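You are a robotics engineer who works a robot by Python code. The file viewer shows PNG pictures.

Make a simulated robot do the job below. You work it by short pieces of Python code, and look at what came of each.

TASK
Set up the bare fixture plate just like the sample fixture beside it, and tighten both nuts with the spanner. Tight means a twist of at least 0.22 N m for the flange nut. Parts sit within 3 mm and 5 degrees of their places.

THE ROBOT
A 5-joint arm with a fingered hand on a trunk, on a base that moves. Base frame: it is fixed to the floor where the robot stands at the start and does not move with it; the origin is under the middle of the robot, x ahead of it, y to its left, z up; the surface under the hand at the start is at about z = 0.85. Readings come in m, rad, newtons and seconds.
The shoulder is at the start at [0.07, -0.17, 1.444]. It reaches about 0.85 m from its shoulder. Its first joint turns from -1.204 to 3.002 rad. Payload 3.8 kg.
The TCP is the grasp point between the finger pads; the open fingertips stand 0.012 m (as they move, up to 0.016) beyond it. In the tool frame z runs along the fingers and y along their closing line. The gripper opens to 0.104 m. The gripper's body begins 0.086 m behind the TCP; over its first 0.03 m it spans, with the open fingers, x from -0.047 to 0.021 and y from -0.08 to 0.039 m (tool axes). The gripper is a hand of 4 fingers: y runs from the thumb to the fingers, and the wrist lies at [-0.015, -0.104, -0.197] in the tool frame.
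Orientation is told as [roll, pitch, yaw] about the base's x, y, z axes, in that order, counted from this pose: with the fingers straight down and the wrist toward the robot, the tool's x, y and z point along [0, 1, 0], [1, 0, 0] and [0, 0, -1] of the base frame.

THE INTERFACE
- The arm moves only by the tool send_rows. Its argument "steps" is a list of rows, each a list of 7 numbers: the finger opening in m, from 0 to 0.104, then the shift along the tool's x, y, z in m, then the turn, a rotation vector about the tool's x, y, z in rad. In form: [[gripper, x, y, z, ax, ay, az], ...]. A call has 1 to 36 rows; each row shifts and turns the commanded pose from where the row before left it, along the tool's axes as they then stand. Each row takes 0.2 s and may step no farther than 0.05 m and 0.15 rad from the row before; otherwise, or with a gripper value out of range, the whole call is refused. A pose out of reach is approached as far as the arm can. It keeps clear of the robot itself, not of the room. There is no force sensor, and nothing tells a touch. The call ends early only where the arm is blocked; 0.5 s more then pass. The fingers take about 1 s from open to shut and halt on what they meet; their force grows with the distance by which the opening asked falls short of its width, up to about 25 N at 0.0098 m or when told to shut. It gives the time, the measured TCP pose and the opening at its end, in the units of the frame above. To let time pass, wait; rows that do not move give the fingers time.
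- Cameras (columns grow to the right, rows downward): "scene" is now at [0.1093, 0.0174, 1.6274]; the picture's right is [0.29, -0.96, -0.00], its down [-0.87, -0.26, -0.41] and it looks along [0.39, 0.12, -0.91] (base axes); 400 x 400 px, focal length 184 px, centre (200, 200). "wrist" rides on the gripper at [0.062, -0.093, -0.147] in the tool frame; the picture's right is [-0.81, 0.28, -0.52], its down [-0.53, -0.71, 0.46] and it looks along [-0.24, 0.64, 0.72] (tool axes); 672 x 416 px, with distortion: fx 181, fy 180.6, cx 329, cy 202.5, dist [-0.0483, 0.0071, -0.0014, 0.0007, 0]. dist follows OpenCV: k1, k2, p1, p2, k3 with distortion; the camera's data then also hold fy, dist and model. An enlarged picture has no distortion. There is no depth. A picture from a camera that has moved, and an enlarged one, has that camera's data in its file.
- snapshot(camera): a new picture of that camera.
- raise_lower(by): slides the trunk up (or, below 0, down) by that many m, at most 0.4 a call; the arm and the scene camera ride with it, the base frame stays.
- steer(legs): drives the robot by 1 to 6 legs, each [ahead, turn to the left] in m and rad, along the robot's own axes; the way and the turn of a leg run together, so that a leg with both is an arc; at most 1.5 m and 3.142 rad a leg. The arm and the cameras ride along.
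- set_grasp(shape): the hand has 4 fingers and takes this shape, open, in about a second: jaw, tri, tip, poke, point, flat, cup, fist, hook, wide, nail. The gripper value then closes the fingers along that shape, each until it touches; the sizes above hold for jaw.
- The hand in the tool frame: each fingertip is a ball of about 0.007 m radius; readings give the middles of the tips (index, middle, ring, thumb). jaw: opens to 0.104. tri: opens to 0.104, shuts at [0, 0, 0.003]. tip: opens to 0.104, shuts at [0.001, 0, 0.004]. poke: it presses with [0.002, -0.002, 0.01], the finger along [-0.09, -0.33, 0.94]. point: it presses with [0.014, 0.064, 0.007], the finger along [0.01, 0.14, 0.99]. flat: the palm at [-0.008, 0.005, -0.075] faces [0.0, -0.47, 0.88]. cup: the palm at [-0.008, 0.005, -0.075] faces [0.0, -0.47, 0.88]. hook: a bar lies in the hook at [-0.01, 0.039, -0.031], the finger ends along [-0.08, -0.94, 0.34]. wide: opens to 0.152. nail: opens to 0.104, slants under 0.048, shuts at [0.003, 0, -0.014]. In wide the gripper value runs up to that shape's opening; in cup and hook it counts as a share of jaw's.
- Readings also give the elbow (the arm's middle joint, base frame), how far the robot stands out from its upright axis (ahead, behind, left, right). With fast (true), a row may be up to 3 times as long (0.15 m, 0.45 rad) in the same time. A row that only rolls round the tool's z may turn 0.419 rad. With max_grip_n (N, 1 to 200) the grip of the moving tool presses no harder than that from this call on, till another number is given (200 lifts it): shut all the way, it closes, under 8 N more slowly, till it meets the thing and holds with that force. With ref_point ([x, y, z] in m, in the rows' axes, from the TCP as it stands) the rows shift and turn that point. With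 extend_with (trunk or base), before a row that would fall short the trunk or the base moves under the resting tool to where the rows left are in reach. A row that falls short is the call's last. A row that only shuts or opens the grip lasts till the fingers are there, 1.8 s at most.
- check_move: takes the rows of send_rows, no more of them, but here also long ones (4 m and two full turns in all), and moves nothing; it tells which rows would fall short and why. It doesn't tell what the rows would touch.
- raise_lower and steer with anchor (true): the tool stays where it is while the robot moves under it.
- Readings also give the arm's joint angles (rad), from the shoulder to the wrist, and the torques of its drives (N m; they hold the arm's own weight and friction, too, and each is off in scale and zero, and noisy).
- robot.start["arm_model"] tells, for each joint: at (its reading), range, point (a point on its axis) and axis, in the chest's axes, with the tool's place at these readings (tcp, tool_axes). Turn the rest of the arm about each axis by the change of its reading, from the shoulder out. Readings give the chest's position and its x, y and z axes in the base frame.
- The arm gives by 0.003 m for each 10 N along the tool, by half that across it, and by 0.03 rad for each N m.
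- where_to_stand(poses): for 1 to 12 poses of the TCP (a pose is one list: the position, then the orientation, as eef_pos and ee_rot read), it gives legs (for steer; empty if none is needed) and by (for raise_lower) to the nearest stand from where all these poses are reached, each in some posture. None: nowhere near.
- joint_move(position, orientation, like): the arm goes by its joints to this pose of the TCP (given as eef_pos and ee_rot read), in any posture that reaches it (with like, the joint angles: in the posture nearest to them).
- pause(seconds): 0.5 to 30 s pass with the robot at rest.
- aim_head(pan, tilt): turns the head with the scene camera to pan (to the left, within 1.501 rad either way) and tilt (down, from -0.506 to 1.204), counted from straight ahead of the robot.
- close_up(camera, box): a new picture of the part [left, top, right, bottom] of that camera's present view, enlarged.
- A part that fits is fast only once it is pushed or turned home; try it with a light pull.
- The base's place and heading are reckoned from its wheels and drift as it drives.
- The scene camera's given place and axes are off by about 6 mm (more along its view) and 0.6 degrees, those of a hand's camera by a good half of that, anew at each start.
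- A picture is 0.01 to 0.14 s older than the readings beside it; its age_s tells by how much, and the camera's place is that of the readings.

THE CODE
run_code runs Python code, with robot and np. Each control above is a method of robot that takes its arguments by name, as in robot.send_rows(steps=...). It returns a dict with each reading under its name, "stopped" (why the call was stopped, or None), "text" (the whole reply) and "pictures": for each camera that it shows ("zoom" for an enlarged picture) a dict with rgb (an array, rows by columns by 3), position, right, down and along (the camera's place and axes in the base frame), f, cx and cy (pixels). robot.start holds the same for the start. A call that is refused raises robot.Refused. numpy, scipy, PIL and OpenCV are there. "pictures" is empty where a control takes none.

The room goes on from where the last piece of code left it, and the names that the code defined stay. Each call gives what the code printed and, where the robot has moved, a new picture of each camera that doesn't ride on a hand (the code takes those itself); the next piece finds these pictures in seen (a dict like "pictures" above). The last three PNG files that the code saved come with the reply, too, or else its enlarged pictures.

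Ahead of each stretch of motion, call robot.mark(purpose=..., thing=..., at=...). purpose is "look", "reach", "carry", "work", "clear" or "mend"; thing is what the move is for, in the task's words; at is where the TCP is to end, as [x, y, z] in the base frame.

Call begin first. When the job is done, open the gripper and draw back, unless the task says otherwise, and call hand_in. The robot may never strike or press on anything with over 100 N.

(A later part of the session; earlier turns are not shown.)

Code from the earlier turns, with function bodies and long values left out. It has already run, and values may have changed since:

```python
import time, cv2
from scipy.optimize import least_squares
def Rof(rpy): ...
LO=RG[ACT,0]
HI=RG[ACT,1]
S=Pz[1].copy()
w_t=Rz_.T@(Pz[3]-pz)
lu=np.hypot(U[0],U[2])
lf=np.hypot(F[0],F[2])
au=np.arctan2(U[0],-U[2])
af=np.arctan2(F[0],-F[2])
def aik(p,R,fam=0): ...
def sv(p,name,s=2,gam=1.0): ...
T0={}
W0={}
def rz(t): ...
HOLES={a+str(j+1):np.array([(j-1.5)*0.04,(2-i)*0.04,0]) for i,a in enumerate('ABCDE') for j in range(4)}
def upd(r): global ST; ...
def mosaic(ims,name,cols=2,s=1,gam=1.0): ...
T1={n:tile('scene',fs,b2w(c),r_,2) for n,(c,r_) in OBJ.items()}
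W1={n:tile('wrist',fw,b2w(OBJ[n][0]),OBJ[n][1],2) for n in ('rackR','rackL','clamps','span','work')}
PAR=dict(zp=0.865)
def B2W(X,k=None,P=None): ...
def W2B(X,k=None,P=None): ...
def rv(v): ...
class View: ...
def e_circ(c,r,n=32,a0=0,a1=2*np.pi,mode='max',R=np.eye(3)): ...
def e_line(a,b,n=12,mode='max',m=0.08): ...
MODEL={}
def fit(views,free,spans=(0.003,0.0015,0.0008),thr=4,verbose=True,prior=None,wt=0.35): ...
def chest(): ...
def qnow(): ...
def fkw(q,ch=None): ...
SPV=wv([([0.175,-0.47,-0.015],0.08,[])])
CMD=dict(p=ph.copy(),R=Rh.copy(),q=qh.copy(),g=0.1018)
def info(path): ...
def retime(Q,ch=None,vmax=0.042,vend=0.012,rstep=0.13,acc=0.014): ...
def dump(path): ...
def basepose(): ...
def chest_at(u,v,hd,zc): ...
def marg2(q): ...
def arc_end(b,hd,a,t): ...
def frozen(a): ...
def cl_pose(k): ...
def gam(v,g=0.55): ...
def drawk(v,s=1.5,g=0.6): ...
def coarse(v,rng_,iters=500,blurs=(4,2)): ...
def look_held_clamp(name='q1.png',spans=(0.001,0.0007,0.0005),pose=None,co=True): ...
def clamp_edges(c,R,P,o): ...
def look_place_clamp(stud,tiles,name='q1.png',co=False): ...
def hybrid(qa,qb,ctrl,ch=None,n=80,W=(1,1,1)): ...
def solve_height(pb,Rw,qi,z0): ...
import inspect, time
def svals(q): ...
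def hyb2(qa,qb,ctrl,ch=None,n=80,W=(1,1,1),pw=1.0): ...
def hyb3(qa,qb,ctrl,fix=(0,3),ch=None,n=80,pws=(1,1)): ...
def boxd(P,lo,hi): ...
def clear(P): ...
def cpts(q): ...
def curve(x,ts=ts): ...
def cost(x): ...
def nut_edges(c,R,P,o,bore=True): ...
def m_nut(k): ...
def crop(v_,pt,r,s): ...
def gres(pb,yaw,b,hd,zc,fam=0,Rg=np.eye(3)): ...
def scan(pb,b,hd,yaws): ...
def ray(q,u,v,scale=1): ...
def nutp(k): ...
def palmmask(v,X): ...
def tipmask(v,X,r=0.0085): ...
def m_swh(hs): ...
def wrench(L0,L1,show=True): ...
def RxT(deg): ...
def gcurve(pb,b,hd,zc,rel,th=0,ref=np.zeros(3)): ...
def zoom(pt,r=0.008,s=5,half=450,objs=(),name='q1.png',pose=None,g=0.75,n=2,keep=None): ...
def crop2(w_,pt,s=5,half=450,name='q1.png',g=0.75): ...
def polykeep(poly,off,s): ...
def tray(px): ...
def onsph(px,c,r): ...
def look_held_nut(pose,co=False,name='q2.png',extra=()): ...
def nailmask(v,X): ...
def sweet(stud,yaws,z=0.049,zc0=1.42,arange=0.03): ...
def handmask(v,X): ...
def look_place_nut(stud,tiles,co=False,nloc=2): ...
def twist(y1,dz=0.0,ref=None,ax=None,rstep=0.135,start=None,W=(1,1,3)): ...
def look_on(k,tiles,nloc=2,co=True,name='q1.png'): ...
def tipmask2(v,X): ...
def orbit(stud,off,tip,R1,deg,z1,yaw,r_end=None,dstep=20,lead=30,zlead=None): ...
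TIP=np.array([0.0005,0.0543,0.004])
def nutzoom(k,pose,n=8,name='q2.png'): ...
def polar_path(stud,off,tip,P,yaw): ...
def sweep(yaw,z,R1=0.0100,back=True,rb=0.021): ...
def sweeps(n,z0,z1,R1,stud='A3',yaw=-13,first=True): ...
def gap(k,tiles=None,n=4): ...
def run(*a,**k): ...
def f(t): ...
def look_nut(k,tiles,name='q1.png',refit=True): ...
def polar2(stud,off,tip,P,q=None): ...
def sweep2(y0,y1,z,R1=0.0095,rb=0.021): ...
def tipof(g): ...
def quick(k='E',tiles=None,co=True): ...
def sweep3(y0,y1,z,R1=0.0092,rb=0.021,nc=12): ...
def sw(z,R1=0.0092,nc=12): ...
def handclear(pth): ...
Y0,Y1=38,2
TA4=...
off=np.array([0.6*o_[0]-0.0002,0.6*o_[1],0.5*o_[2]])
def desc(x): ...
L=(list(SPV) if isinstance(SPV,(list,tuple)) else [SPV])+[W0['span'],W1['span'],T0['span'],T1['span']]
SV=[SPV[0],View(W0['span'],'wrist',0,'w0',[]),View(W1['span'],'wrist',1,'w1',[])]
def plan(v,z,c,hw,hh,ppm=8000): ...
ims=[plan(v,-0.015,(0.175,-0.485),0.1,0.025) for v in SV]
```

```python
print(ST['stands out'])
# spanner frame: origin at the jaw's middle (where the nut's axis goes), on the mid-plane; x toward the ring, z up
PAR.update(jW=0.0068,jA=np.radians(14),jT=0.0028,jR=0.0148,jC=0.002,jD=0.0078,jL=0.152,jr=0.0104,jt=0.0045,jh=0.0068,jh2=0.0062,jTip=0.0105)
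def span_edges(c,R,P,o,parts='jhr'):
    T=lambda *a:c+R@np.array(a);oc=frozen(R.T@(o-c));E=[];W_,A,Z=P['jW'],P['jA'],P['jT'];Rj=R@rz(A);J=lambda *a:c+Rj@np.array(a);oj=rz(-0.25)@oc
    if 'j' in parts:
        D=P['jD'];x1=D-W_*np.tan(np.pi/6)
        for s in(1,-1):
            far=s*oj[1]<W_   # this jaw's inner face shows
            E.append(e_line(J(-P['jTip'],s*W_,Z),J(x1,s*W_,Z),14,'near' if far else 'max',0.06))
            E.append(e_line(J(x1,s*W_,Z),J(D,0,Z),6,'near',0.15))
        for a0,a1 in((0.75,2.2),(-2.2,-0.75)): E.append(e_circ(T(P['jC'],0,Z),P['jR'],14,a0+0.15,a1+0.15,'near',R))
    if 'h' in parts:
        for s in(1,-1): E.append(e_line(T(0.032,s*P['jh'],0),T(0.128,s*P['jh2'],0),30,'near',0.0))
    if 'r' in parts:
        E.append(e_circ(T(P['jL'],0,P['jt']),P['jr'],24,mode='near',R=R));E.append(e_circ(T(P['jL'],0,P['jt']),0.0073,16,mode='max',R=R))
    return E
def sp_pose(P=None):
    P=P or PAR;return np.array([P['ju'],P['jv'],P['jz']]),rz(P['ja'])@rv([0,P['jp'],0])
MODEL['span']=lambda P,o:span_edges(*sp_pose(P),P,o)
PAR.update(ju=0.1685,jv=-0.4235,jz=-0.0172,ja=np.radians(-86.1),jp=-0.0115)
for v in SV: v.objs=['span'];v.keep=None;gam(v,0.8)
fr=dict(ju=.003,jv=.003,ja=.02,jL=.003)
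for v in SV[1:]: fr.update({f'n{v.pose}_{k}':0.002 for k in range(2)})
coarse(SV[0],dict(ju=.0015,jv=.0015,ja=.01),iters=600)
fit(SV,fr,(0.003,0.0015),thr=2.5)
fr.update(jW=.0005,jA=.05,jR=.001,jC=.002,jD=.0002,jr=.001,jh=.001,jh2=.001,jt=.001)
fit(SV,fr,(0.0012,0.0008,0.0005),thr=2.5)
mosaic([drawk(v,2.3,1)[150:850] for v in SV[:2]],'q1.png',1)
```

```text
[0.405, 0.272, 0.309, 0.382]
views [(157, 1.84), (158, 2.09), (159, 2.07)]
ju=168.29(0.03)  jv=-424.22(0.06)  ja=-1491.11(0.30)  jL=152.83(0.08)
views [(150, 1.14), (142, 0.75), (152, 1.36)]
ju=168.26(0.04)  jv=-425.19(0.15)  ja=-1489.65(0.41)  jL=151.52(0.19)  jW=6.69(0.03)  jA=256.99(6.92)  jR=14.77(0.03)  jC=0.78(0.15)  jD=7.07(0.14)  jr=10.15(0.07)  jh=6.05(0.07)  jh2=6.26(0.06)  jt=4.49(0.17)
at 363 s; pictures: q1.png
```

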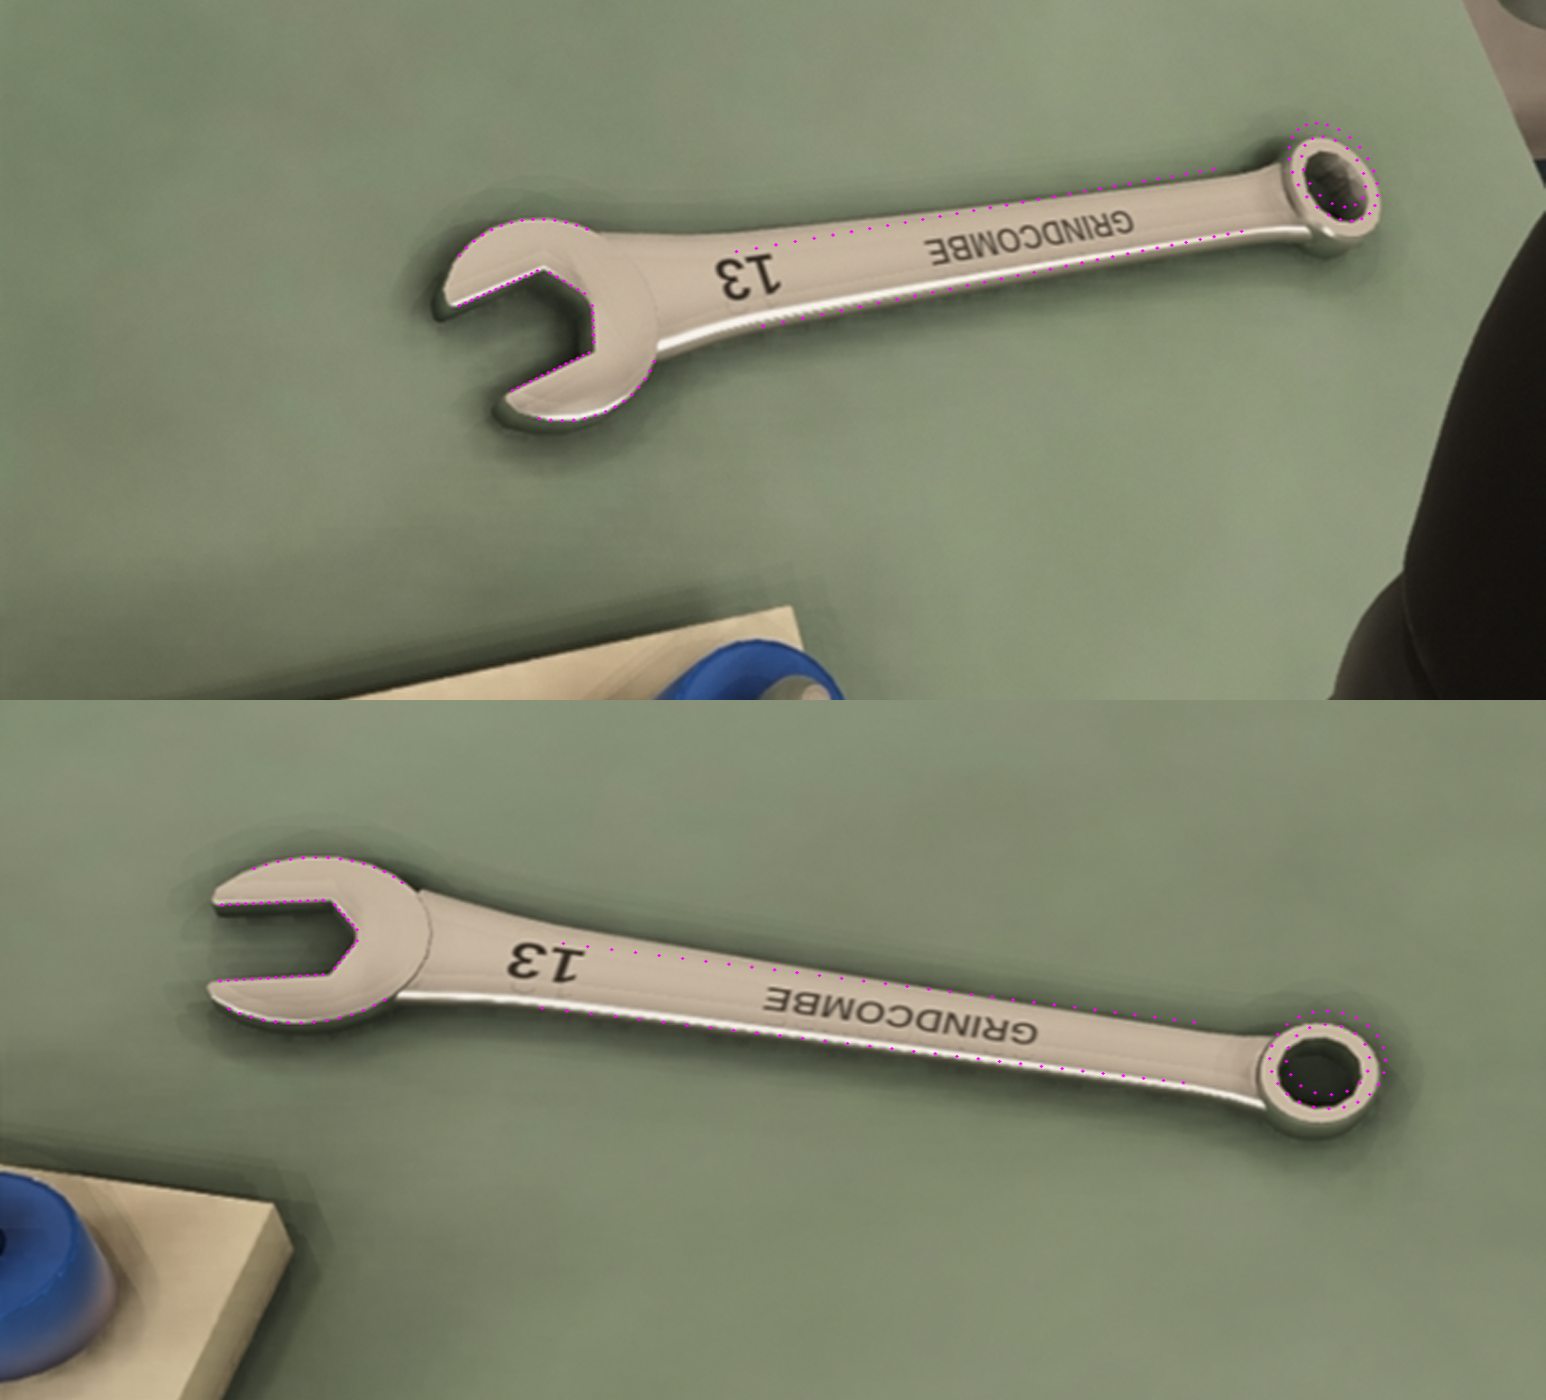

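```python
PAR.update(ja=np.radians(-86.6),jh=0.0076,jh2=0.006,jA=0.277)
fit(SV,fr,(0.0012,0.0008,0.0005),thr=2.5)
mosaic([drawk(v,2.3,1)[250:700] for v in SV[:1]]+[drawk(SV[1],2.3,1)[250:650]],'q1.png',1)
SP0={k:PAR[k] for k in('ju','jv','jz','ja','jp')}
LG=0.071
def gbatch(pb,Rb_,b,hd,zc):
    """pb (n,3), Rb_ (n,3,3) in bench axes"""
    Rh=rz(np.radians(hd));c=np.array([b[0],b[1],zc-PAR['zp']]);return aik((pb-c)@Rh,Rh.T@Rb_,0)
def stroke(stud,psis,z=0.038):
    Rr=np.array([Rof([0,0,np.radians(p_)]) for p_ in psis]);return HOLES[stud]+[0,0,z]-Rr@np.array([LG+0.002,0,0]),Rr
print(chest_at(-0.4,0.1,30,1.4)[0],B2W([-0.4,0.1,1.4-PAR['zp']]))
def stands(pb,Rr,us,vs_,wt):
    out=[]
    for u in us:
        for v in vs_:
            dirn=np.degrees(np.arctan2(pb[0,1]-v,pb[0,0]-u));best=None
            for hd in dirn+np.arange(15,85,1.0):
                for zc in np.arange(1.25,1.451,0.025):
                    q,g,ok=gbatch(pb,Rr,(u,v),hd,zc)
                    if ok.all():
                        m=marg2(q).min();e=np.degrees(np.abs(g*wt).max())
                        if m>0.12 and q[:,0].min()>-1.0 and (best is None or e<best[0]): best=(e,u,v,hd,zc,m)
            if best: out.append(best)
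    out.sort();return np.array(out)
t0=time.time()
pE,RE=stroke('E3',47.8-np.array([0,15,30,45,60.]));SE=stands(pE,RE,np.arange(-0.56,-0.39,0.04),np.arange(-0.4,0.11,0.05),np.array([1.5,1,1,1,0.7]));print(SE[:25].round(2),time.time()-t0)
```

```text
views [(164, 0.56), (160, 0.57), (139, 1.32)]
ju=168.32(0.04)  jv=-425.54(0.15)  ja=-1509.72(0.41)  jL=149.98(0.18)  jW=6.69(0.03)  jA=270.15(7.37)  jR=14.80(0.03)  jC=0.43(0.16)  jD=6.72(0.15)  jr=10.19(0.04)  jh=8.37(0.10)  jh2=7.06(0.08)  jt=4.50(0.13)
[-0.0976  0.0963  1.4   ] [-0.0976  0.0963  1.4   ]
[[ 0.72 -0.44 -0.4  91.79  1.45  0.37]
 [ 1.28 -0.48 -0.3  80.15  1.45  0.37]
 [ 1.64 -0.48 -0.25 73.32  1.42  0.28]
 [ 1.71 -0.48 -0.2  64.3   1.4   0.27]
 [ 1.91 -0.52 -0.25 76.51  1.45  0.32]
 [ 2.03 -0.52 -0.2  68.81  1.42  0.26]
 [ 2.07 -0.48 -0.15 56.17  1.37  0.2 ]
 [ 2.16 -0.44 -0.35 84.26  1.42  0.31]
 [ 2.3  -0.48 -0.35 85.74  1.45  0.38]
 [ 2.3  -0.4  -0.4  89.75  1.4   0.17]
 [ 2.76 -0.52 -0.15 64.02  1.42  0.23]
 [ 3.18 -0.56 -0.15 69.89  1.45  0.23]
 [ 3.56 -0.44 -0.1  45.77  1.35  0.17]
 [ 3.6  -0.52 -0.1  59.2   1.42  0.2 ]
 [ 3.7  -0.48 -0.1  56.    1.42  0.25]
 [ 3.9  -0.52 -0.3  81.05  1.45  0.36]
 [ 3.91 -0.56 -0.1  62.38  1.42  0.15]
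 [ 4.08 -0.44 -0.3  74.4   1.37  0.17]
 [ 4.26 -0.44 -0.05 43.26  1.37  0.16]
 [ 4.5  -0.56 -0.2  74.39  1.45  0.26]
 [ 5.07 -0.52 -0.05 54.42  1.42  0.18]
 [ 5.15 -0.48 -0.4  91.06  1.45  0.41]
 [ 5.25 -0.44 -0.25 68.24  1.37  0.17]
 [ 5.52 -0.48 -0.05 51.88  1.42  0.19]
 [ 5.64 -0.44 -0.15 51.34  1.35  0.17]] 7.878020286560059
at 363 s; pictures: q1.png
```

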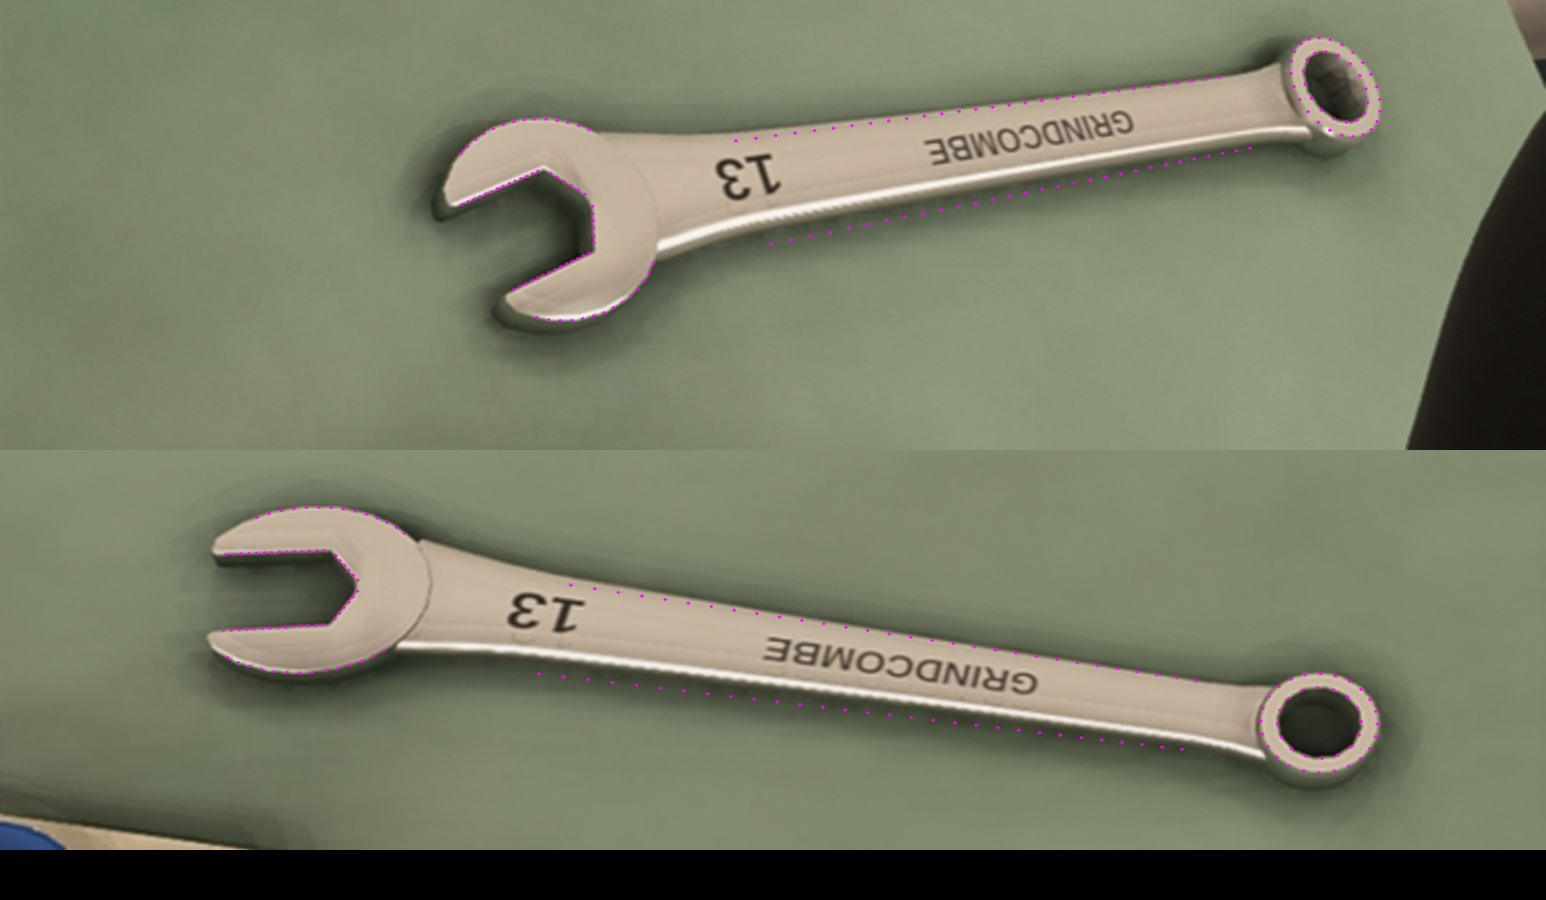

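```python
pA,RA=stroke('A3',-52-np.array([0,15,30,45.]));SA=stands(pA,RA,np.arange(-0.64,-0.39,0.04),np.arange(-0.1,0.51,0.05),np.array([1.5,1,1,0.8]));print(SA[:30].round(2))
c_,R_=sp_pose();pS=c_+R_@[LG,0,0];pS[2]=-0.026;psS=np.degrees(PAR['ja'])+90;print(pS,psS)
SS=stands(pS[None],Rof([0,0,np.radians(psS)])[None],np.arange(-0.52,-0.39,0.04),np.arange(-0.45,-0.09,0.05),np.array([1.]));print(SS[np.lexsort((SS[:,2],SS[:,1]))].round(2))
```

```text
[[ 0.62 -0.4   0.4  19.81  1.42  0.13]
 [ 0.82 -0.4   0.45 15.14  1.45  0.28]
 [ 0.96 -0.44  0.4  21.8   1.45  0.21]
 [ 1.54 -0.48  0.35 26.56  1.45  0.14]
 [ 1.79 -0.64 -0.1  67.64  1.45  0.16]
 [ 2.12 -0.64  0.15 46.2   1.45  0.13]
 [ 2.32 -0.44  0.35 28.96  1.45  0.14]
 [ 2.37 -0.64 -0.05 63.04  1.45  0.13]
 [ 2.78 -0.56  0.3  31.11  1.45  0.14]
 [ 3.01 -0.6   0.25 36.09  1.45  0.13]
 [ 3.04 -0.52  0.35 25.86  1.45  0.16]
 [ 3.17 -0.48  0.4  19.48  1.45  0.21]
 [ 3.2  -0.64  0.2  41.69  1.45  0.16]
 [ 3.7  -0.64  0.25 36.37  1.45  0.21]
 [ 4.14 -0.44  0.45 13.13  1.45  0.27]
 [ 4.16 -0.6   0.3  30.78  1.45  0.19]
 [ 4.46 -0.56  0.35 25.92  1.45  0.2 ]
 [ 4.82 -0.64  0.3  32.26  1.45  0.27]
 [ 5.03 -0.52  0.4  19.9   1.45  0.24]
 [ 5.11 -0.6   0.35 25.75  1.45  0.26]
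 [ 5.38 -0.64  0.35 27.4   1.45  0.34]
 [ 5.47 -0.56  0.4  20.07  1.45  0.28]
 [ 5.54 -0.4   0.5  12.94  1.45  0.38]
 [ 5.74 -0.48  0.45 12.84  1.45  0.29]
 [ 6.32 -0.6   0.4  21.02  1.45  0.34]
 [ 6.55 -0.52  0.45 13.3   1.45  0.32]
 [ 6.99 -0.64  0.4  22.8   1.45  0.43]
 [ 7.17 -0.52  0.3  37.23  1.45  0.12]
 [ 7.26 -0.56  0.45 14.54  1.45  0.37]
 [ 7.42 -0.44  0.5   4.88  1.45  0.36]]
[ 0.1727 -0.4964 -0.026 ] 3.4992099580171896
[[ 0.01 -0.52 -0.45 17.17  1.32  0.5 ]
 [ 0.01 -0.52 -0.4   7.08  1.35  0.38]
 [ 0.14 -0.52 -0.35 71.07  1.4   0.26]
 [ 0.05 -0.52 -0.3  64.17  1.37  0.22]
 [ 0.4  -0.52 -0.25 62.42  1.37  0.27]
 [ 0.24 -0.52 -0.2  57.83  1.35  0.24]
 [ 0.44 -0.52 -0.15 55.43  1.32  0.21]
 [ 0.02 -0.52 -0.1  46.22  1.27  0.17]
 [ 0.02 -0.48 -0.45 76.93  1.45  0.4 ]
 [ 0.   -0.48 -0.4  68.6   1.4   0.24]
 [ 0.17 -0.48 -0.35 66.36  1.42  0.35]
 [ 0.06 -0.48 -0.3  63.25  1.42  0.37]
 [ 0.07 -0.48 -0.25 58.32  1.4   0.32]
 [ 0.04 -0.48 -0.2  53.57  1.37  0.28]
 [ 0.29 -0.48 -0.15 55.04  1.37  0.32]
 [ 0.66 -0.48 -0.1  46.73  1.32  0.25]
 [ 0.   -0.44 -0.45 28.67  1.45  0.67]
 [ 0.03 -0.44 -0.4   9.06  1.37  0.34]
 [ 0.22 -0.44 -0.35 57.56  1.4   0.33]
 [ 0.12 -0.44 -0.3  54.23  1.4   0.32]
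 [ 0.09 -0.44 -0.25 54.09  1.42  0.39]
 [ 0.09 -0.44 -0.2  57.18  1.45  0.48]
 [ 0.14 -0.44 -0.15 50.52  1.4   0.35]
 [ 0.19 -0.44 -0.1  43.1   1.35  0.26]
 [ 0.01 -0.4  -0.45 40.37  1.45  0.87]
 [ 0.01 -0.4  -0.4  13.44  1.45  0.42]
 [ 0.14 -0.4  -0.35 52.66  1.42  0.46]
 [ 0.22 -0.4  -0.3  50.07  1.42  0.42]
 [ 0.01 -0.4  -0.25 45.72  1.4   0.35]
 [ 0.13 -0.4  -0.2  43.63  1.4   0.34]
 [ 0.21 -0.4  -0.15 42.83  1.4   0.34]
 [ 0.03 -0.4  -0.1  44.31  1.4   0.36]]
at 363 s; pictures: none, as the robot has not moved
```

```python
b0,h0=basepose();b0=b0[:2]
pE,RE=stroke('E3',47.8-np.array([0,15,30,45,60.]));pA,RA=stroke('A3',-52-np.array([0,15,30,45.]));RS_=Rof([0,0,np.radians(psS)])[None]
wE=np.array([1.5,1,1,0.8,0.4]);wA=np.array([1.5,1,1,0.7])
def terms(pb,Rr,b,h,zc,wt,mm=0.15):
    q,g,ok=gbatch(pb,Rr,b,h,zc);return np.r_[np.degrees(g)*wt,40*np.maximum(0,mm-marg2(q)),40*np.maximum(0,-0.98-q[:,0]),10*np.maximum(0,0.7-q[:,2])]
def chain(x):
    b,h=b0,h0;S_=[]
    for a,t,z in x.reshape(-1,3): b,h=arc_end(b,h,a,np.radians(t));S_.append((b,h,z))
    return S_
def fch(x):
    S_=chain(x);X=x.reshape(-1,3)
    return np.r_[terms(pS[None],RS_,*S_[0],np.array([3.])),terms(pE,RE,*S_[1],wE),terms(pA,RA,*S_[2],wA),terms(pS[None],RS_,*S_[3],np.array([1.])),X[:,0]*6,X[:,1]*0.03,np.diff(np.r_[1.40,X[:,2]])*5,200*np.maximum(0,X[:,2]-1.465),200*np.maximum(0,1.29-X[:,2])]
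rg=np.random.default_rng(0);sols=[]
for i in range(25):
    x0=np.array([[-0.1,0,1.33],[0,10,1.42],[-0.12,8,1.45],[0.15,-20,1.33]])+rg.normal(size=(4,3))*[0.08,5,0.02]
    s=least_squares(fch,x0.ravel(),x_scale=np.tile([0.01,1,0.01],4),max_nfev=80);sols.append((s.cost,s.x))
sols.sort(key=lambda s:s[0]);last=None
for cst,x in sols[:12]:
    if last is not None and abs(cst-last)<0.02: continue
    last=cst;S_=chain(x);print(round(cst,2),x.reshape(4,3).round(3).tolist())
    for nm,pb,Rr,s_ in zip('SEAS',(pS[None],pE,pA,pS[None]),(RS_,RE,RA,RS_),S_):
        q,g,ok=gbatch(pb,Rr,*s_);print('   ',nm,s_[0].round(3),round(s_[1],1),np.degrees(g).round(1),q[0].round(2),q[-1].round(2))
```

```text
144.52 [[-0.028, 15.15, 1.409], [-0.077, -4.552, 1.426], [-0.149, 19.771, 1.426], [-0.027, -6.792, 1.368]]
    S [-0.501 -0.093] 70.5 [0.] [-0.8   0.96  0.19  0.64  1.89] [-0.8   0.96  0.19  0.64  1.89]
    E [-0.529 -0.164] 65.9 [ 1.  -2.2 -1.1  1.5  3.3] [-0.86  1.21  1.56 -0.19  1.45] [-0.72  0.92  1.93 -1.26  1.97]
    A [-0.565 -0.307] 85.7 [-0.7  0.   1.   3. ] [ 0.28  0.54  1.14 -1.85  2.14] [ 0.87  0.51  0.19 -1.73  2.67]
    S [-0.569 -0.334] 78.9 [-0.] [-0.93  1.03  0.7   0.12  2.14] [-0.93  1.03  0.7   0.12  2.14]
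213.63 [[0.005, 15.249, 1.465], [-0.167, 5.026, 1.456], [-0.145, 15.378, 1.41], [-0.02, -6.513, 1.405]]
    S [-0.485 -0.063] 70.6 [-0.] [-0.78  0.94  0.19  0.63  1.87] [-0.78  0.94  0.19  0.63  1.87]
    E [-0.534 -0.223] 75.6 [ 0.8 -1.8 -1.   1.2  3.5] [-0.81  1.08  1.43 -0.19  1.46] [-0.69  0.86  1.79 -1.24  2.04]
    A [-0.551 -0.366] 91.0 [ 0.  -0.1 -2.3  5. ] [ 0.38  0.57  1.02 -1.86  2.16] [ 0.9   0.57  0.19 -1.78  2.68]
    S [-0.552 -0.386] 84.5 [-0.] [-0.87  0.93  0.7   0.04  2.11] [-0.87  0.93  0.7   0.04  2.11]
217.34 [[-0.011, -4.413, 1.304], [-0.124, 22.303, 1.454], [-0.141, 14.686, 1.433], [0.012, 5.706, 1.421]]
    S [-0.495 -0.077] 50.9 [-0.] [-0.91  1.21  0.64  0.44  1.88] [-0.91  1.21  0.64  0.44  1.88]
    E [-0.553 -0.186] 73.2 [ 1.2 -2.3 -1.7  1.2  4.6] [-0.81  1.1   1.35 -0.09  1.44] [-0.75  0.93  1.76 -1.14  2.09]
    A [-0.576 -0.325] 87.9 [ 0.1 -0.1 -2.4  4.7] [ 0.32  0.57  1.01 -1.78  2.14] [ 0.85  0.56  0.19 -1.73  2.65]
    S [-0.576 -0.313] 93.6 [0.] [-0.82  0.83  0.19  0.43  2.14] [-0.82  0.83  0.19  0.43  2.14]
236.13 [[-0.027, -3.23, 1.304], [-0.1, 19.365, 1.448], [-0.306, 31.948, 1.338], [0.021, -8.194, 1.388]]
    S [-0.504 -0.089] 52.1 [-0.] [-0.92  1.21  0.65  0.42  1.9 ] [-0.92  1.21  0.65  0.42  1.9 ]
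    E [-0.551 -0.177] 71.5 [ 1.2 -2.4 -1.6  1.4  4.7] [-0.82  1.13  1.39 -0.1   1.44] [-0.75  0.94  1.79 -1.15  2.08]
    A [-0.565 -0.479] 103.4 [ 0.2 -4.8  0.7  7.1] [ 0.68  0.75  0.57 -1.77  2.08] [ 0.97  0.89  0.19 -1.93  2.53]
    S [-0.568 -0.459] 95.2 [0.1] [-0.98  0.92  0.69  0.03  2.32] [-0.98  0.92  0.69  0.03  2.32]
at 363 s; pictures: none, as the robot has not moved
```

```python
pE,RE=stroke('E3',47.8-np.array([0,15,30,45.]));wE=np.array([1.5,1,1,0.6]);wA=np.array([1.5,1,1,0.6])
def reach(pb,Rr,b,h,zc):
    Rh=rz(np.radians(h));p=(pb-np.array([b[0],b[1],zc-PAR['zp']]))@Rh;return np.linalg.norm(p+(Rh.T@Rr)@w_t-S,axis=-1)
DM=np.sqrt(lu*lu+lf*lf+2*lu*lf*np.cos(0.8-au+af));print(DM,lu+lf)
def terms(pb,Rr,b,h,zc,wt,mm=0.14):
    q,g,ok=gbatch(pb,Rr,b,h,zc);return np.r_[np.degrees(g)*wt,40*np.maximum(0,mm-marg2(q)),40*np.maximum(0,-0.98-q[:,0]),400*np.maximum(0,reach(pb,Rr,b,h,zc)-DM),200*max(0,b[0]+0.42)]
def chain(x):
    b,h=b0,h0;S_=[]
    for a,t,a2,t2,z in x.reshape(-1,5): b,h=arc_end(b,h,a,np.radians(t));b,h=arc_end(b,h,a2,np.radians(t2));S_.append((b,h,z))
    return S_
def fch(x):
    S_=chain(x);X=x.reshape(-1,5);l1=lambda v,e:(v*v+e*e)**0.25
    return np.r_[terms(pS[None],RS_,*S_[0],np.array([3.])),terms(pE,RE,*S_[1],wE),terms(pA,RA,*S_[2],wA),terms(pS[None],RS_,*S_[3],np.array([1.])),l1(X[:,[0,2]].ravel(),0.004)*3.5,l1(X[:,[1,3]].ravel(),0.5)*0.22,np.diff(np.r_[1.40,X[:,4]])*5,200*np.maximum(0,X[:,4]-1.465),200*np.maximum(0,1.29-X[:,4])]
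sols=[];t0=time.time()
while time.time()-t0<100:
    x0=np.array([[0,0,0,0,1.3],[-0.03,5,0,0,1.42],[-0.1,-40,-0.03,50,1.45],[0.05,-50,0.12,20,1.33]])+rg.normal(size=(4,5))*[0.06,20,0.06,20,0.02]
    s=least_squares(fch,x0.ravel(),x_scale=np.tile([0.01,1,0.01,1,0.01],4),max_nfev=120);sols.append((s.cost,s.x))
sols.sort(key=lambda s:s[0]);last=None;print(len(sols))
for cst,x in sols[:6]:
    if last is not None and abs(cst-last)<0.02: continue
    last=cst;S_=chain(x);print(round(cst,2),x.reshape(4,5).round(3).tolist())
    for nm,pb,Rr,s_ in zip('SEAS',(pS[None],pE,pA,pS[None]),(RS_,RE,RA,RS_),S_):
        q,g,ok=gbatch(pb,Rr,*s_);print('   ',nm,s_[0].round(3),round(s_[1],1),np.degrees(g).round(1),q[0].round(2),q[-1].round(2))
```

```text
0.5973028808115921 0.6258280357704216
38
15.65 [[0.002, -2.959, 0.008, -8.904, 1.29], [0.001, 43.062, -0.26, -1.353, 1.465], [0.317, 70.811, 0.002, -91.638, 1.442], [-0.003, 48.969, -0.421, -19.373, 1.4]]
    S [-0.481 -0.06 ] 43.5 [-0.] [-0.94  1.32  0.8   0.36  1.89] [-0.94  1.32  0.8   0.36  1.89]
    E [-0.5   -0.319] 85.2 [ 0.3 -0.9  0.   1.5] [-0.79  1.03  1.49 -0.36  1.53] [-0.68  0.84  1.75 -1.15  1.95]
    A [-0.652 -0.061] 64.3 [ 0.1 -0.8 -0.   1.9] [ 0.04  0.6   1.36 -1.67  1.92] [ 0.49  0.48  0.8  -1.87  2.45]
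    S [-0.553 -0.471] 93.9 [0.] [-0.98  0.93  0.8  -0.08  2.31] [-0.98  0.93  0.8  -0.08  2.31]
16.07 [[-0.018, 11.773, -0.131, -7.529, 1.313], [0.002, -18.05, 0.18, 0.367, 1.345], [-0.252, -87.566, -0.003, 110.853, 1.44], [-0.002, 39.772, -0.486, -0.396, 1.424]]
    S [-0.555 -0.2  ] 59.6 [-0.] [-0.98  1.25  0.8   0.22  2.07] [-0.98  1.25  0.8   0.22  2.07]
    E [-0.419 -0.078] 41.9 [ 0.1 -1.2  1.  -0.8] [-0.93  1.5   2.09 -0.46  1.42] [-0.74  0.92  2.35 -1.27  1.44]
    A [-0.649 -0.071] 65.2 [ 0.1 -0.8  0.1  2. ] [ 0.05  0.6   1.36 -1.68  1.93] [ 0.49  0.48  0.79 -1.87  2.46]
    S [-0.526 -0.543] 104.6 [0.] [-0.98  0.83  0.8  -0.15  2.39] [-0.98  0.83  0.8  -0.15  2.39]
16.21 [[-0.005, 11.322, -0.145, -6.886, 1.313], [0.002, -18.073, 0.182, 0.291, 1.345], [-0.249, -84.774, -0.001, 108.519, 1.441], [-0.0, -60.906, 0.245, 30.859, 1.289]]
    S [-0.556 -0.201] 59.8 [0.] [-0.98  1.25  0.8   0.22  2.07] [-0.98  1.25  0.8   0.22  2.07]
    E [-0.419 -0.079] 42.0 [ 0.1 -1.1  1.  -0.8] [-0.93  1.5   2.09 -0.46  1.42] [-0.74  0.92  2.35 -1.27  1.44]
    A [-0.646 -0.077] 65.7 [-0.  -0.8  0.2  2.2] [ 0.05  0.6   1.36 -1.69  1.94] [ 0.5   0.48  0.79 -1.88  2.47]
    S [-0.42   0.006] 35.7 [0.] [-0.92  1.33  0.8   0.43  1.78] [-0.92  1.33  0.8   0.43  1.78]
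at 363 s; pictures: none, as the robot has not moved
```

```python
# put the origin where a nut's axis lies when it is home in the jaw
c_,R_=sp_pose();sh=0.0077-PAR['jD'];c_=c_-R_@rz(PAR['jA'])@[sh,0,0];PAR.update(ju=c_[0],jv=c_[1],jD=0.0077,jC=PAR['jC']+sh,jL=PAR['jL']+sh,jTip=0.0095,jh=0.0074,jh2=0.0062)
SP0={k:PAR[k] for k in('ju','jv','jz','ja','jp')};print(SP0)
c_,R_=sp_pose();pS=c_+R_@[LG+0.0025,0,0];pS[2]=-0.0262;psS=np.degrees(PAR['ja'])+90
aS=0.012;ZS=1.292
def f(t):
    b,h=arc_end(b0,h0,aS,np.radians(t[0]));return [gres(pS,psS,b,h,ZS)[1]*100]
tS=least_squares(f,[-12.]).x[0];bS,hS=arc_end(b0,h0,aS,np.radians(tS));qS=gres(pS,psS,bS,hS,ZS)[0];print(tS,bS,hS,qS)
qa=CMD['q'];pa,pb_=fkw(qa)[0],fkw(qS)[0];print(W2B(pa),W2B(pb_))
Q=hyb2(qa,qS,[pa+[0,0,0.09],pa+(pb_-pa)*0.55+[0,0,0.05]],pw=1.0)
pth=retime(Q);info(pth);dump(pth)
```

```text
{'ju': np.float64(0.16799922626671632), 'jv': np.float64(-0.42461024389327445), 'jz': -0.0172, 'ja': -1.509723591808924, 'jp': -0.0115}
-11.029193232183477 [-0.4801 -0.0584] 44.299026192636546 [-0.9345  1.3024  0.7653  0.3854  1.8818]
[-0.0362  0.0567  0.0596] [ 0.2368 -0.3743  0.0821]
rows 23 margin -0.13 maxtilt 29.3 end [ 0.2368 -0.3743  0.0821] yaw 14.5 tilt 0.0 q [-0.93  1.3   0.77  0.39  1.88]
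[-35.4  55.6  69.8] yaw 5 tilt 7.9 [-0.29  0.45  2.17 -1.54  1.11]
[-30.6  47.9  85.8] yaw 4 tilt 6.2 [-0.3   0.49  2.22 -1.58  1.14]
[-18.8  29.3 100.9] yaw 4 tilt 3.0 [-0.34  0.58  2.27 -1.59  1.2 ]
[ -0.8   0.9 111.4] yaw 3 tilt 1.6 [-0.43  0.73  2.3  -1.55  1.33]
[ 21.1 -33.9 117.2] yaw 4 tilt 5.7 [-0.62  0.98  2.3  -1.41  1.6 ]
[ 34.4 -58.2 115.6] yaw 6 tilt 4.5 [-1.07  1.65  2.26 -1.18  2.39]
[ 41.2 -75.3  99.7] yaw 7 tilt 2.6 [-1.14  1.71  2.2  -1.13  2.45]
[ 51.5 -99.6  76.4] yaw 8 tilt 1.5 [-1.02  1.44  2.1  -1.02  2.13]
[  75.7 -131.4   65.9] yaw 7 tilt 4.7 [-1.1   1.53  2.   -0.97  2.22]
[  86.1 -150.6   54.7] yaw 7 tilt 5.4 [-1.12  1.51  1.93 -0.89  2.2 ]
[  92.2 -164.9   46. ] yaw 6 tilt 7.2 [-1.28  1.7   1.87 -0.83  2.43]
[ 116.8 -176.8   36.2] yaw 8 tilt 6.8 [-1.26  1.67  1.71 -0.58  2.39]
[ 137.6 -185.3   34.8] yaw 11 tilt 9.5 [-1.22  1.62  1.54 -0.29  2.34]
[ 153.  -197.    42.5] yaw 14 tilt 14.6 [-1.17  1.57  1.38  0.01  2.29]
[ 161.8 -212.2   58.4] yaw 18 tilt 20.3 [-1.13  1.52  1.21  0.3   2.23]
[ 162.9 -230.5   81.2] yaw 22 tilt 26.2 [-1.08  1.47  1.04  0.59  2.18]
[ 162.9 -254.3  101.6] yaw 25 tilt 29.3 [-1.05  1.43  0.9   0.8   2.14]
[ 182.6 -286.2   97. ] yaw 22 tilt 22.7 [-1.06  1.43  0.86  0.72  2.12]
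[ 200.6 -315.2   92.4] yaw 19 tilt 16.0 [-1.07  1.41  0.84  0.61  2.08]
[ 214.8 -338.3   88.4] yaw 17 tilt 10.1 [-1.05  1.39  0.82  0.51  2.03]
[ 225.3 -355.2   85.5] yaw 16 tilt 5.4 [-1.01  1.36  0.81  0.44  1.98]
[ 232.5 -367.2   83.4] yaw 15 tilt 2.0 [-0.97  1.33  0.79  0.4   1.92]
[ 236.8 -374.3   82.1] yaw 15 tilt 0.0 [-0.93  1.3   0.77  0.39  1.88]
at 363 s; pictures: none, as the robot has not moved
```

```python
import inspect
names='fk,fkw,aik,project,chest,chest_at,basepose,qnow,margin,marg2,Rb,yawb,tilt,B2W,W2B,arc_end,seg,arc,shift,hyb2,hybrid,bez,retime,info,dump,gres,gbatch,gcurve,stroke,clear,run,run0,grip,trunk,steer,sync,fresh,rep,wrench,standfit,wv'.split(',')
print(basepose(),chest()[0],qnow(),CMD['q'],CMD['g'])
print(pS,psS,aS,tS,ZS,qS,LG,SP0)
print({k:round(PAR[k],4) for k in 'ju,jv,jz,ja,jp,jW,jA,jT,jR,jC,jD,jL,jr,jt,jh,jh2'.split(',')})
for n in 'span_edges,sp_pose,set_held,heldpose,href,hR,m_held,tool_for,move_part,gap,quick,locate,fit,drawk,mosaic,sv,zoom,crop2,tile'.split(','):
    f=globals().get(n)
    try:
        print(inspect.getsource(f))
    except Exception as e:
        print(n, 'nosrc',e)
```

```text
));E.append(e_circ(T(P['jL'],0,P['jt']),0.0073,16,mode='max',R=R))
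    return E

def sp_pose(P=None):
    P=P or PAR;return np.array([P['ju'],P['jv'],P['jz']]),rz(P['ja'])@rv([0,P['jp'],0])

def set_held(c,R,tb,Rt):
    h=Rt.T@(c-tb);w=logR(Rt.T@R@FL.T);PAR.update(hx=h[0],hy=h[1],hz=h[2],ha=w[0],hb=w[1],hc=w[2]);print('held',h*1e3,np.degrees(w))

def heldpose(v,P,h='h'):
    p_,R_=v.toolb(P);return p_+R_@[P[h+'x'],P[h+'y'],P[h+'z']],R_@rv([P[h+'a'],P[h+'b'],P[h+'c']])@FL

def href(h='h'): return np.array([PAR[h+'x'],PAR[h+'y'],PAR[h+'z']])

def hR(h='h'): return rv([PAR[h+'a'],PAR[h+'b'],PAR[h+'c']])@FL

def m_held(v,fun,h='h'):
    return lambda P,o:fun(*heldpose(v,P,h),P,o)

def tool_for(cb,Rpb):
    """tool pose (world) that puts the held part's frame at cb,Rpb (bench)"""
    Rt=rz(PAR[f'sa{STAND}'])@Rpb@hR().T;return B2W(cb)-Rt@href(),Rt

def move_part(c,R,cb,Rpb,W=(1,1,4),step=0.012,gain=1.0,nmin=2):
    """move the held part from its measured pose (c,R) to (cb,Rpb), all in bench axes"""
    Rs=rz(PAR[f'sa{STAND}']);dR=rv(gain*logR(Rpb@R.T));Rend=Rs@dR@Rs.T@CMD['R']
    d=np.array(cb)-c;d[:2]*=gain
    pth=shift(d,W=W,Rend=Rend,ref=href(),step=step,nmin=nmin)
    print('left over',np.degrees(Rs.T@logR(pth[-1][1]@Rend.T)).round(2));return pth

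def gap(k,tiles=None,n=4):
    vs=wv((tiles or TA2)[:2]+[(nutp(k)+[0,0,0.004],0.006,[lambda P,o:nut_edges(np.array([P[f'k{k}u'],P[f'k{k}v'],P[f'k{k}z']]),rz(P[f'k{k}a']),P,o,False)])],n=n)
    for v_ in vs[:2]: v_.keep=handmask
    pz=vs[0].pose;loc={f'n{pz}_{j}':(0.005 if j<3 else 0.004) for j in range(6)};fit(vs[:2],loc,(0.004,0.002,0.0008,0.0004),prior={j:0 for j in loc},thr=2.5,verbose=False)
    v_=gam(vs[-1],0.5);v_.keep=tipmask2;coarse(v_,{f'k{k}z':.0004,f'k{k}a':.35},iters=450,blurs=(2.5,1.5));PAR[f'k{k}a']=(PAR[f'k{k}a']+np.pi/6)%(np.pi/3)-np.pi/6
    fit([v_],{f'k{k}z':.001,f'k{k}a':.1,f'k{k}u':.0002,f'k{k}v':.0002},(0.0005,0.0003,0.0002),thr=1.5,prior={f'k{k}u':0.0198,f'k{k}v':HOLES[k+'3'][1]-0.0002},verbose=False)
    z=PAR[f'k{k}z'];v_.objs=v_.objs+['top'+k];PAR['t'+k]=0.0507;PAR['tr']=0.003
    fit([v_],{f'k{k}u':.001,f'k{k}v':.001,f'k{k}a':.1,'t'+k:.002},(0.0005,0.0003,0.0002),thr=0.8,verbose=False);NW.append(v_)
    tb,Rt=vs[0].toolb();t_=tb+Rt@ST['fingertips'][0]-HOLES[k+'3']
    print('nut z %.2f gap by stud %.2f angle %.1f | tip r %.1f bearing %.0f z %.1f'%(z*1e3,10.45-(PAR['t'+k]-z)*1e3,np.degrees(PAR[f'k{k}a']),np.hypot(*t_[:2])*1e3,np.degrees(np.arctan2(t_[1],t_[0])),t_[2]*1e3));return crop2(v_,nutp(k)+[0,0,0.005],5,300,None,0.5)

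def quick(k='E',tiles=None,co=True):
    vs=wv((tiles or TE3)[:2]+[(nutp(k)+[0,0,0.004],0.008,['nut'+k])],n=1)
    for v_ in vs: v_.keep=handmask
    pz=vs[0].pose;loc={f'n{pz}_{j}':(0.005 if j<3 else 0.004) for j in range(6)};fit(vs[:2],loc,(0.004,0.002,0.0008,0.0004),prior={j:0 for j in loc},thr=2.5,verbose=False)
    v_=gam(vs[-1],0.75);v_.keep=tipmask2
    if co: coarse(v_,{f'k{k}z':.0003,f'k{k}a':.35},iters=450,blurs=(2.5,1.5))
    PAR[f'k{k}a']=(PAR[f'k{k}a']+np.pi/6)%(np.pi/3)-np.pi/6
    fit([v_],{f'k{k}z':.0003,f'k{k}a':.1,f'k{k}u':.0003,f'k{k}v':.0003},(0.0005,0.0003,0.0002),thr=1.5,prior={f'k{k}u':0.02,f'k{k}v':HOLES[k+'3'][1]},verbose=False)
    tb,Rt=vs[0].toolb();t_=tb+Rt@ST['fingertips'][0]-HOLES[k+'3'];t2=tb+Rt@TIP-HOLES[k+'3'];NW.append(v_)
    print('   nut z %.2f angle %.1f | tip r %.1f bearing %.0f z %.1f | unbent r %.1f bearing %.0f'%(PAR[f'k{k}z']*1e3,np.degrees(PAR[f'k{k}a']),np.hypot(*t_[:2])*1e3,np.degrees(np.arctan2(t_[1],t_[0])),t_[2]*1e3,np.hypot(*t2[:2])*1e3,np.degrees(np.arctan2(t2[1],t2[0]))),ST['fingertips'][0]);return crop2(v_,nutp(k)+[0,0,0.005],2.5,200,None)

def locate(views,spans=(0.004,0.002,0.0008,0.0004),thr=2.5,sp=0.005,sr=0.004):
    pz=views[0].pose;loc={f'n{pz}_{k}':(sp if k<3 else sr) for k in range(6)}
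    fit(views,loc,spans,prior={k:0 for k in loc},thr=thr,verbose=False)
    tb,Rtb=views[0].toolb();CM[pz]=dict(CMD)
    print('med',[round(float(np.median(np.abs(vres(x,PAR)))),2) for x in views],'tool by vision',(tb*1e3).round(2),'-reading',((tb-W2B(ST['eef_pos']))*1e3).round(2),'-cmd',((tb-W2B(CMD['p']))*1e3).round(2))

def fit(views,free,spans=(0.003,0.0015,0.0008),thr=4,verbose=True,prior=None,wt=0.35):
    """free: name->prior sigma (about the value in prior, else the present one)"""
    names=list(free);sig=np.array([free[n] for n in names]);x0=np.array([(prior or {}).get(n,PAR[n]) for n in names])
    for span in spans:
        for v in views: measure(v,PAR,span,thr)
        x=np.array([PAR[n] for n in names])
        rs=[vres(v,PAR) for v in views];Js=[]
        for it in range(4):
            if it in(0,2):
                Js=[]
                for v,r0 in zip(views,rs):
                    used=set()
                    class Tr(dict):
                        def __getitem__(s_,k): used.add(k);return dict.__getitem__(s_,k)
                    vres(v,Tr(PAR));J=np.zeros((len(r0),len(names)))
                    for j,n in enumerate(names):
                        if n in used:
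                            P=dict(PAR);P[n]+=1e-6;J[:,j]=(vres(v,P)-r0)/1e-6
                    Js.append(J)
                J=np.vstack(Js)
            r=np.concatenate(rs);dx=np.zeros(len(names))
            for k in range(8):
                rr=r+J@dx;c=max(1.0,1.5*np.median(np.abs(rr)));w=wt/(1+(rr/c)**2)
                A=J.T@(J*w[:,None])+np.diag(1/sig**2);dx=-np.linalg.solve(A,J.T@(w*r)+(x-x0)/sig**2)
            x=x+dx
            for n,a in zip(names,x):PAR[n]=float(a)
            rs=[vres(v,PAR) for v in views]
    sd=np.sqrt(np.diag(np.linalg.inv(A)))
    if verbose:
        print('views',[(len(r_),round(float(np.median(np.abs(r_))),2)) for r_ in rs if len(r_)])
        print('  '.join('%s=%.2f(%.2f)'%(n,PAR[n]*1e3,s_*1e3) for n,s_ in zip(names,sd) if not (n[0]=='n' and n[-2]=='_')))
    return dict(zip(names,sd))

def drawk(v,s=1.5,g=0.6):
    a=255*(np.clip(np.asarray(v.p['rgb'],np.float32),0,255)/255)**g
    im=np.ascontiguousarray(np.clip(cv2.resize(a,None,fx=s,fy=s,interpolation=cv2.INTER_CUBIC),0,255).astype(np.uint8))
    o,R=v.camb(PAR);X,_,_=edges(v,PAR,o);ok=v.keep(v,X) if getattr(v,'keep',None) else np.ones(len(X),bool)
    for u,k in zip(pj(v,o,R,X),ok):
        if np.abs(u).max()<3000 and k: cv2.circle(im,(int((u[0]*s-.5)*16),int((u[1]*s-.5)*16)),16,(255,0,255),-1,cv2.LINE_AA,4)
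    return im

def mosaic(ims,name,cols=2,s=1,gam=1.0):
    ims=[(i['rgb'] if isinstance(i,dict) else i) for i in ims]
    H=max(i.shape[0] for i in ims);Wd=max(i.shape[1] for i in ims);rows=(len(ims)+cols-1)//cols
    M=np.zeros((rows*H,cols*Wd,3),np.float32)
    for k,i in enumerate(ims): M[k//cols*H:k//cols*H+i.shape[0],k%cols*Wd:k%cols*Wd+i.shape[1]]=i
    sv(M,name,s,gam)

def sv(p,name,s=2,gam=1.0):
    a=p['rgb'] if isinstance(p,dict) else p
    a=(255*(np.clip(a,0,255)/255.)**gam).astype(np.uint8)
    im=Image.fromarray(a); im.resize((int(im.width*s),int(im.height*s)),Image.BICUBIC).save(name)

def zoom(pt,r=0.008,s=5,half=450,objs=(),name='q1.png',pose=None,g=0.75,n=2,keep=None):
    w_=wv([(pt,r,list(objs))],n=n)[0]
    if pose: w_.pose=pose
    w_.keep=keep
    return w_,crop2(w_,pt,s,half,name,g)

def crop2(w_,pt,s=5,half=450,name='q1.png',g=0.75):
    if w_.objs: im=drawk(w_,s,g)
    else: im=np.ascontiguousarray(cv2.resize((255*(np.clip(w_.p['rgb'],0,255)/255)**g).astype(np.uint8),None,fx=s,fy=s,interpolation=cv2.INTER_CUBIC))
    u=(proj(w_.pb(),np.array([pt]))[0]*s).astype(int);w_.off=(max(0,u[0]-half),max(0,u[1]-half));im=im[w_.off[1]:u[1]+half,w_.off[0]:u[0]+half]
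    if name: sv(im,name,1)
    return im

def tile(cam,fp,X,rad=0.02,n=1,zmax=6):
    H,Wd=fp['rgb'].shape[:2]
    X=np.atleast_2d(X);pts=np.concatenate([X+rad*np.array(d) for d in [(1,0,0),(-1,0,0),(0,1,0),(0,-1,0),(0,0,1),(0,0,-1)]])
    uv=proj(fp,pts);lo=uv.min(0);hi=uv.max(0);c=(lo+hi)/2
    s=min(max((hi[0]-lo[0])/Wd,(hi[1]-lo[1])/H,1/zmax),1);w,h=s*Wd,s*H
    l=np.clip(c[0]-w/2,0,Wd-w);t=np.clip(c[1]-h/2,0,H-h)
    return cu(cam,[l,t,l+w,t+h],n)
at 363 s; pictures: none, as the robot has not moved
```

```python
print(basepose(),chest()[0],qnow(),CMD['q'],CMD['g'])
print(pS,psS,aS,tS,ZS,qS,LG,SP0)
print({k:round(PAR[k],4) for k in 'ju,jv,jz,ja,jp,jW,jA,jT,jR,jC,jD,jL,jr,jt,jh,jh2'.split(',')})
print(LO,HI,ST.keys())
a=robot.snapshot(camera='scene')['pictures']['scene'];b=robot.snapshot(camera='wrist')['pictures']['wrist']
sv(a,'a.png',2.2);sv(b,'b.png',1.5,0.8)
```

```text
(array([-0.4878, -0.0675,  0.5327]), np.float64(55.32821942482002)) [-0.1213 -0.0914  1.4002] [-0.291  0.438  2.142 -1.503  1.101] [-0.2942  0.4401  2.1405 -1.5003  1.1034] 0.095
[ 0.1725 -0.498  -0.0262] 3.4992099580171896 0.012 -11.029193232183477 1.292 [-0.9345  1.3024  0.7653  0.3854  1.8818] 0.071 {'ju': np.float64(0.16799922626671632), 'jv': np.float64(-0.42461024389327445), 'jz': -0.0172, 'ja': -1.509723591808924, 'jp': -0.0115}
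{'ju': np.float64(0.168), 'jv': np.float64(-0.4246), 'jz': -0.0172, 'ja': -1.5097, 'jp': -0.0115, 'jW': 0.0067, 'jA': 0.2702, 'jT': 0.0028, 'jR': 0.0148, 'jC': 0.0014, 'jD': 0.0077, 'jL': 0.151, 'jr': 0.0102, 'jt': 0.0045, 'jh': 0.0074, 'jh2': 0.0062}
[-1.1519 -0.4014  0.0349 -2.0071 -3.002 ] [2.9671 2.5656 2.5133 2.0071 3.002 ] dict_keys(['stopped', 'time', 'eef_pos', 'ee_rot', 'opening', 'shape', 'fingertips', 'joint angles', 'joint torques', 'elbow', "joints allow a turn about the tool's z of", 'trunk travel left (down, up)', 'robot x, y, heading', 'stands out', 'chest position', 'chest axes', 'head pan, tilt'])
at 363 s; pictures: a.png, b.png
```

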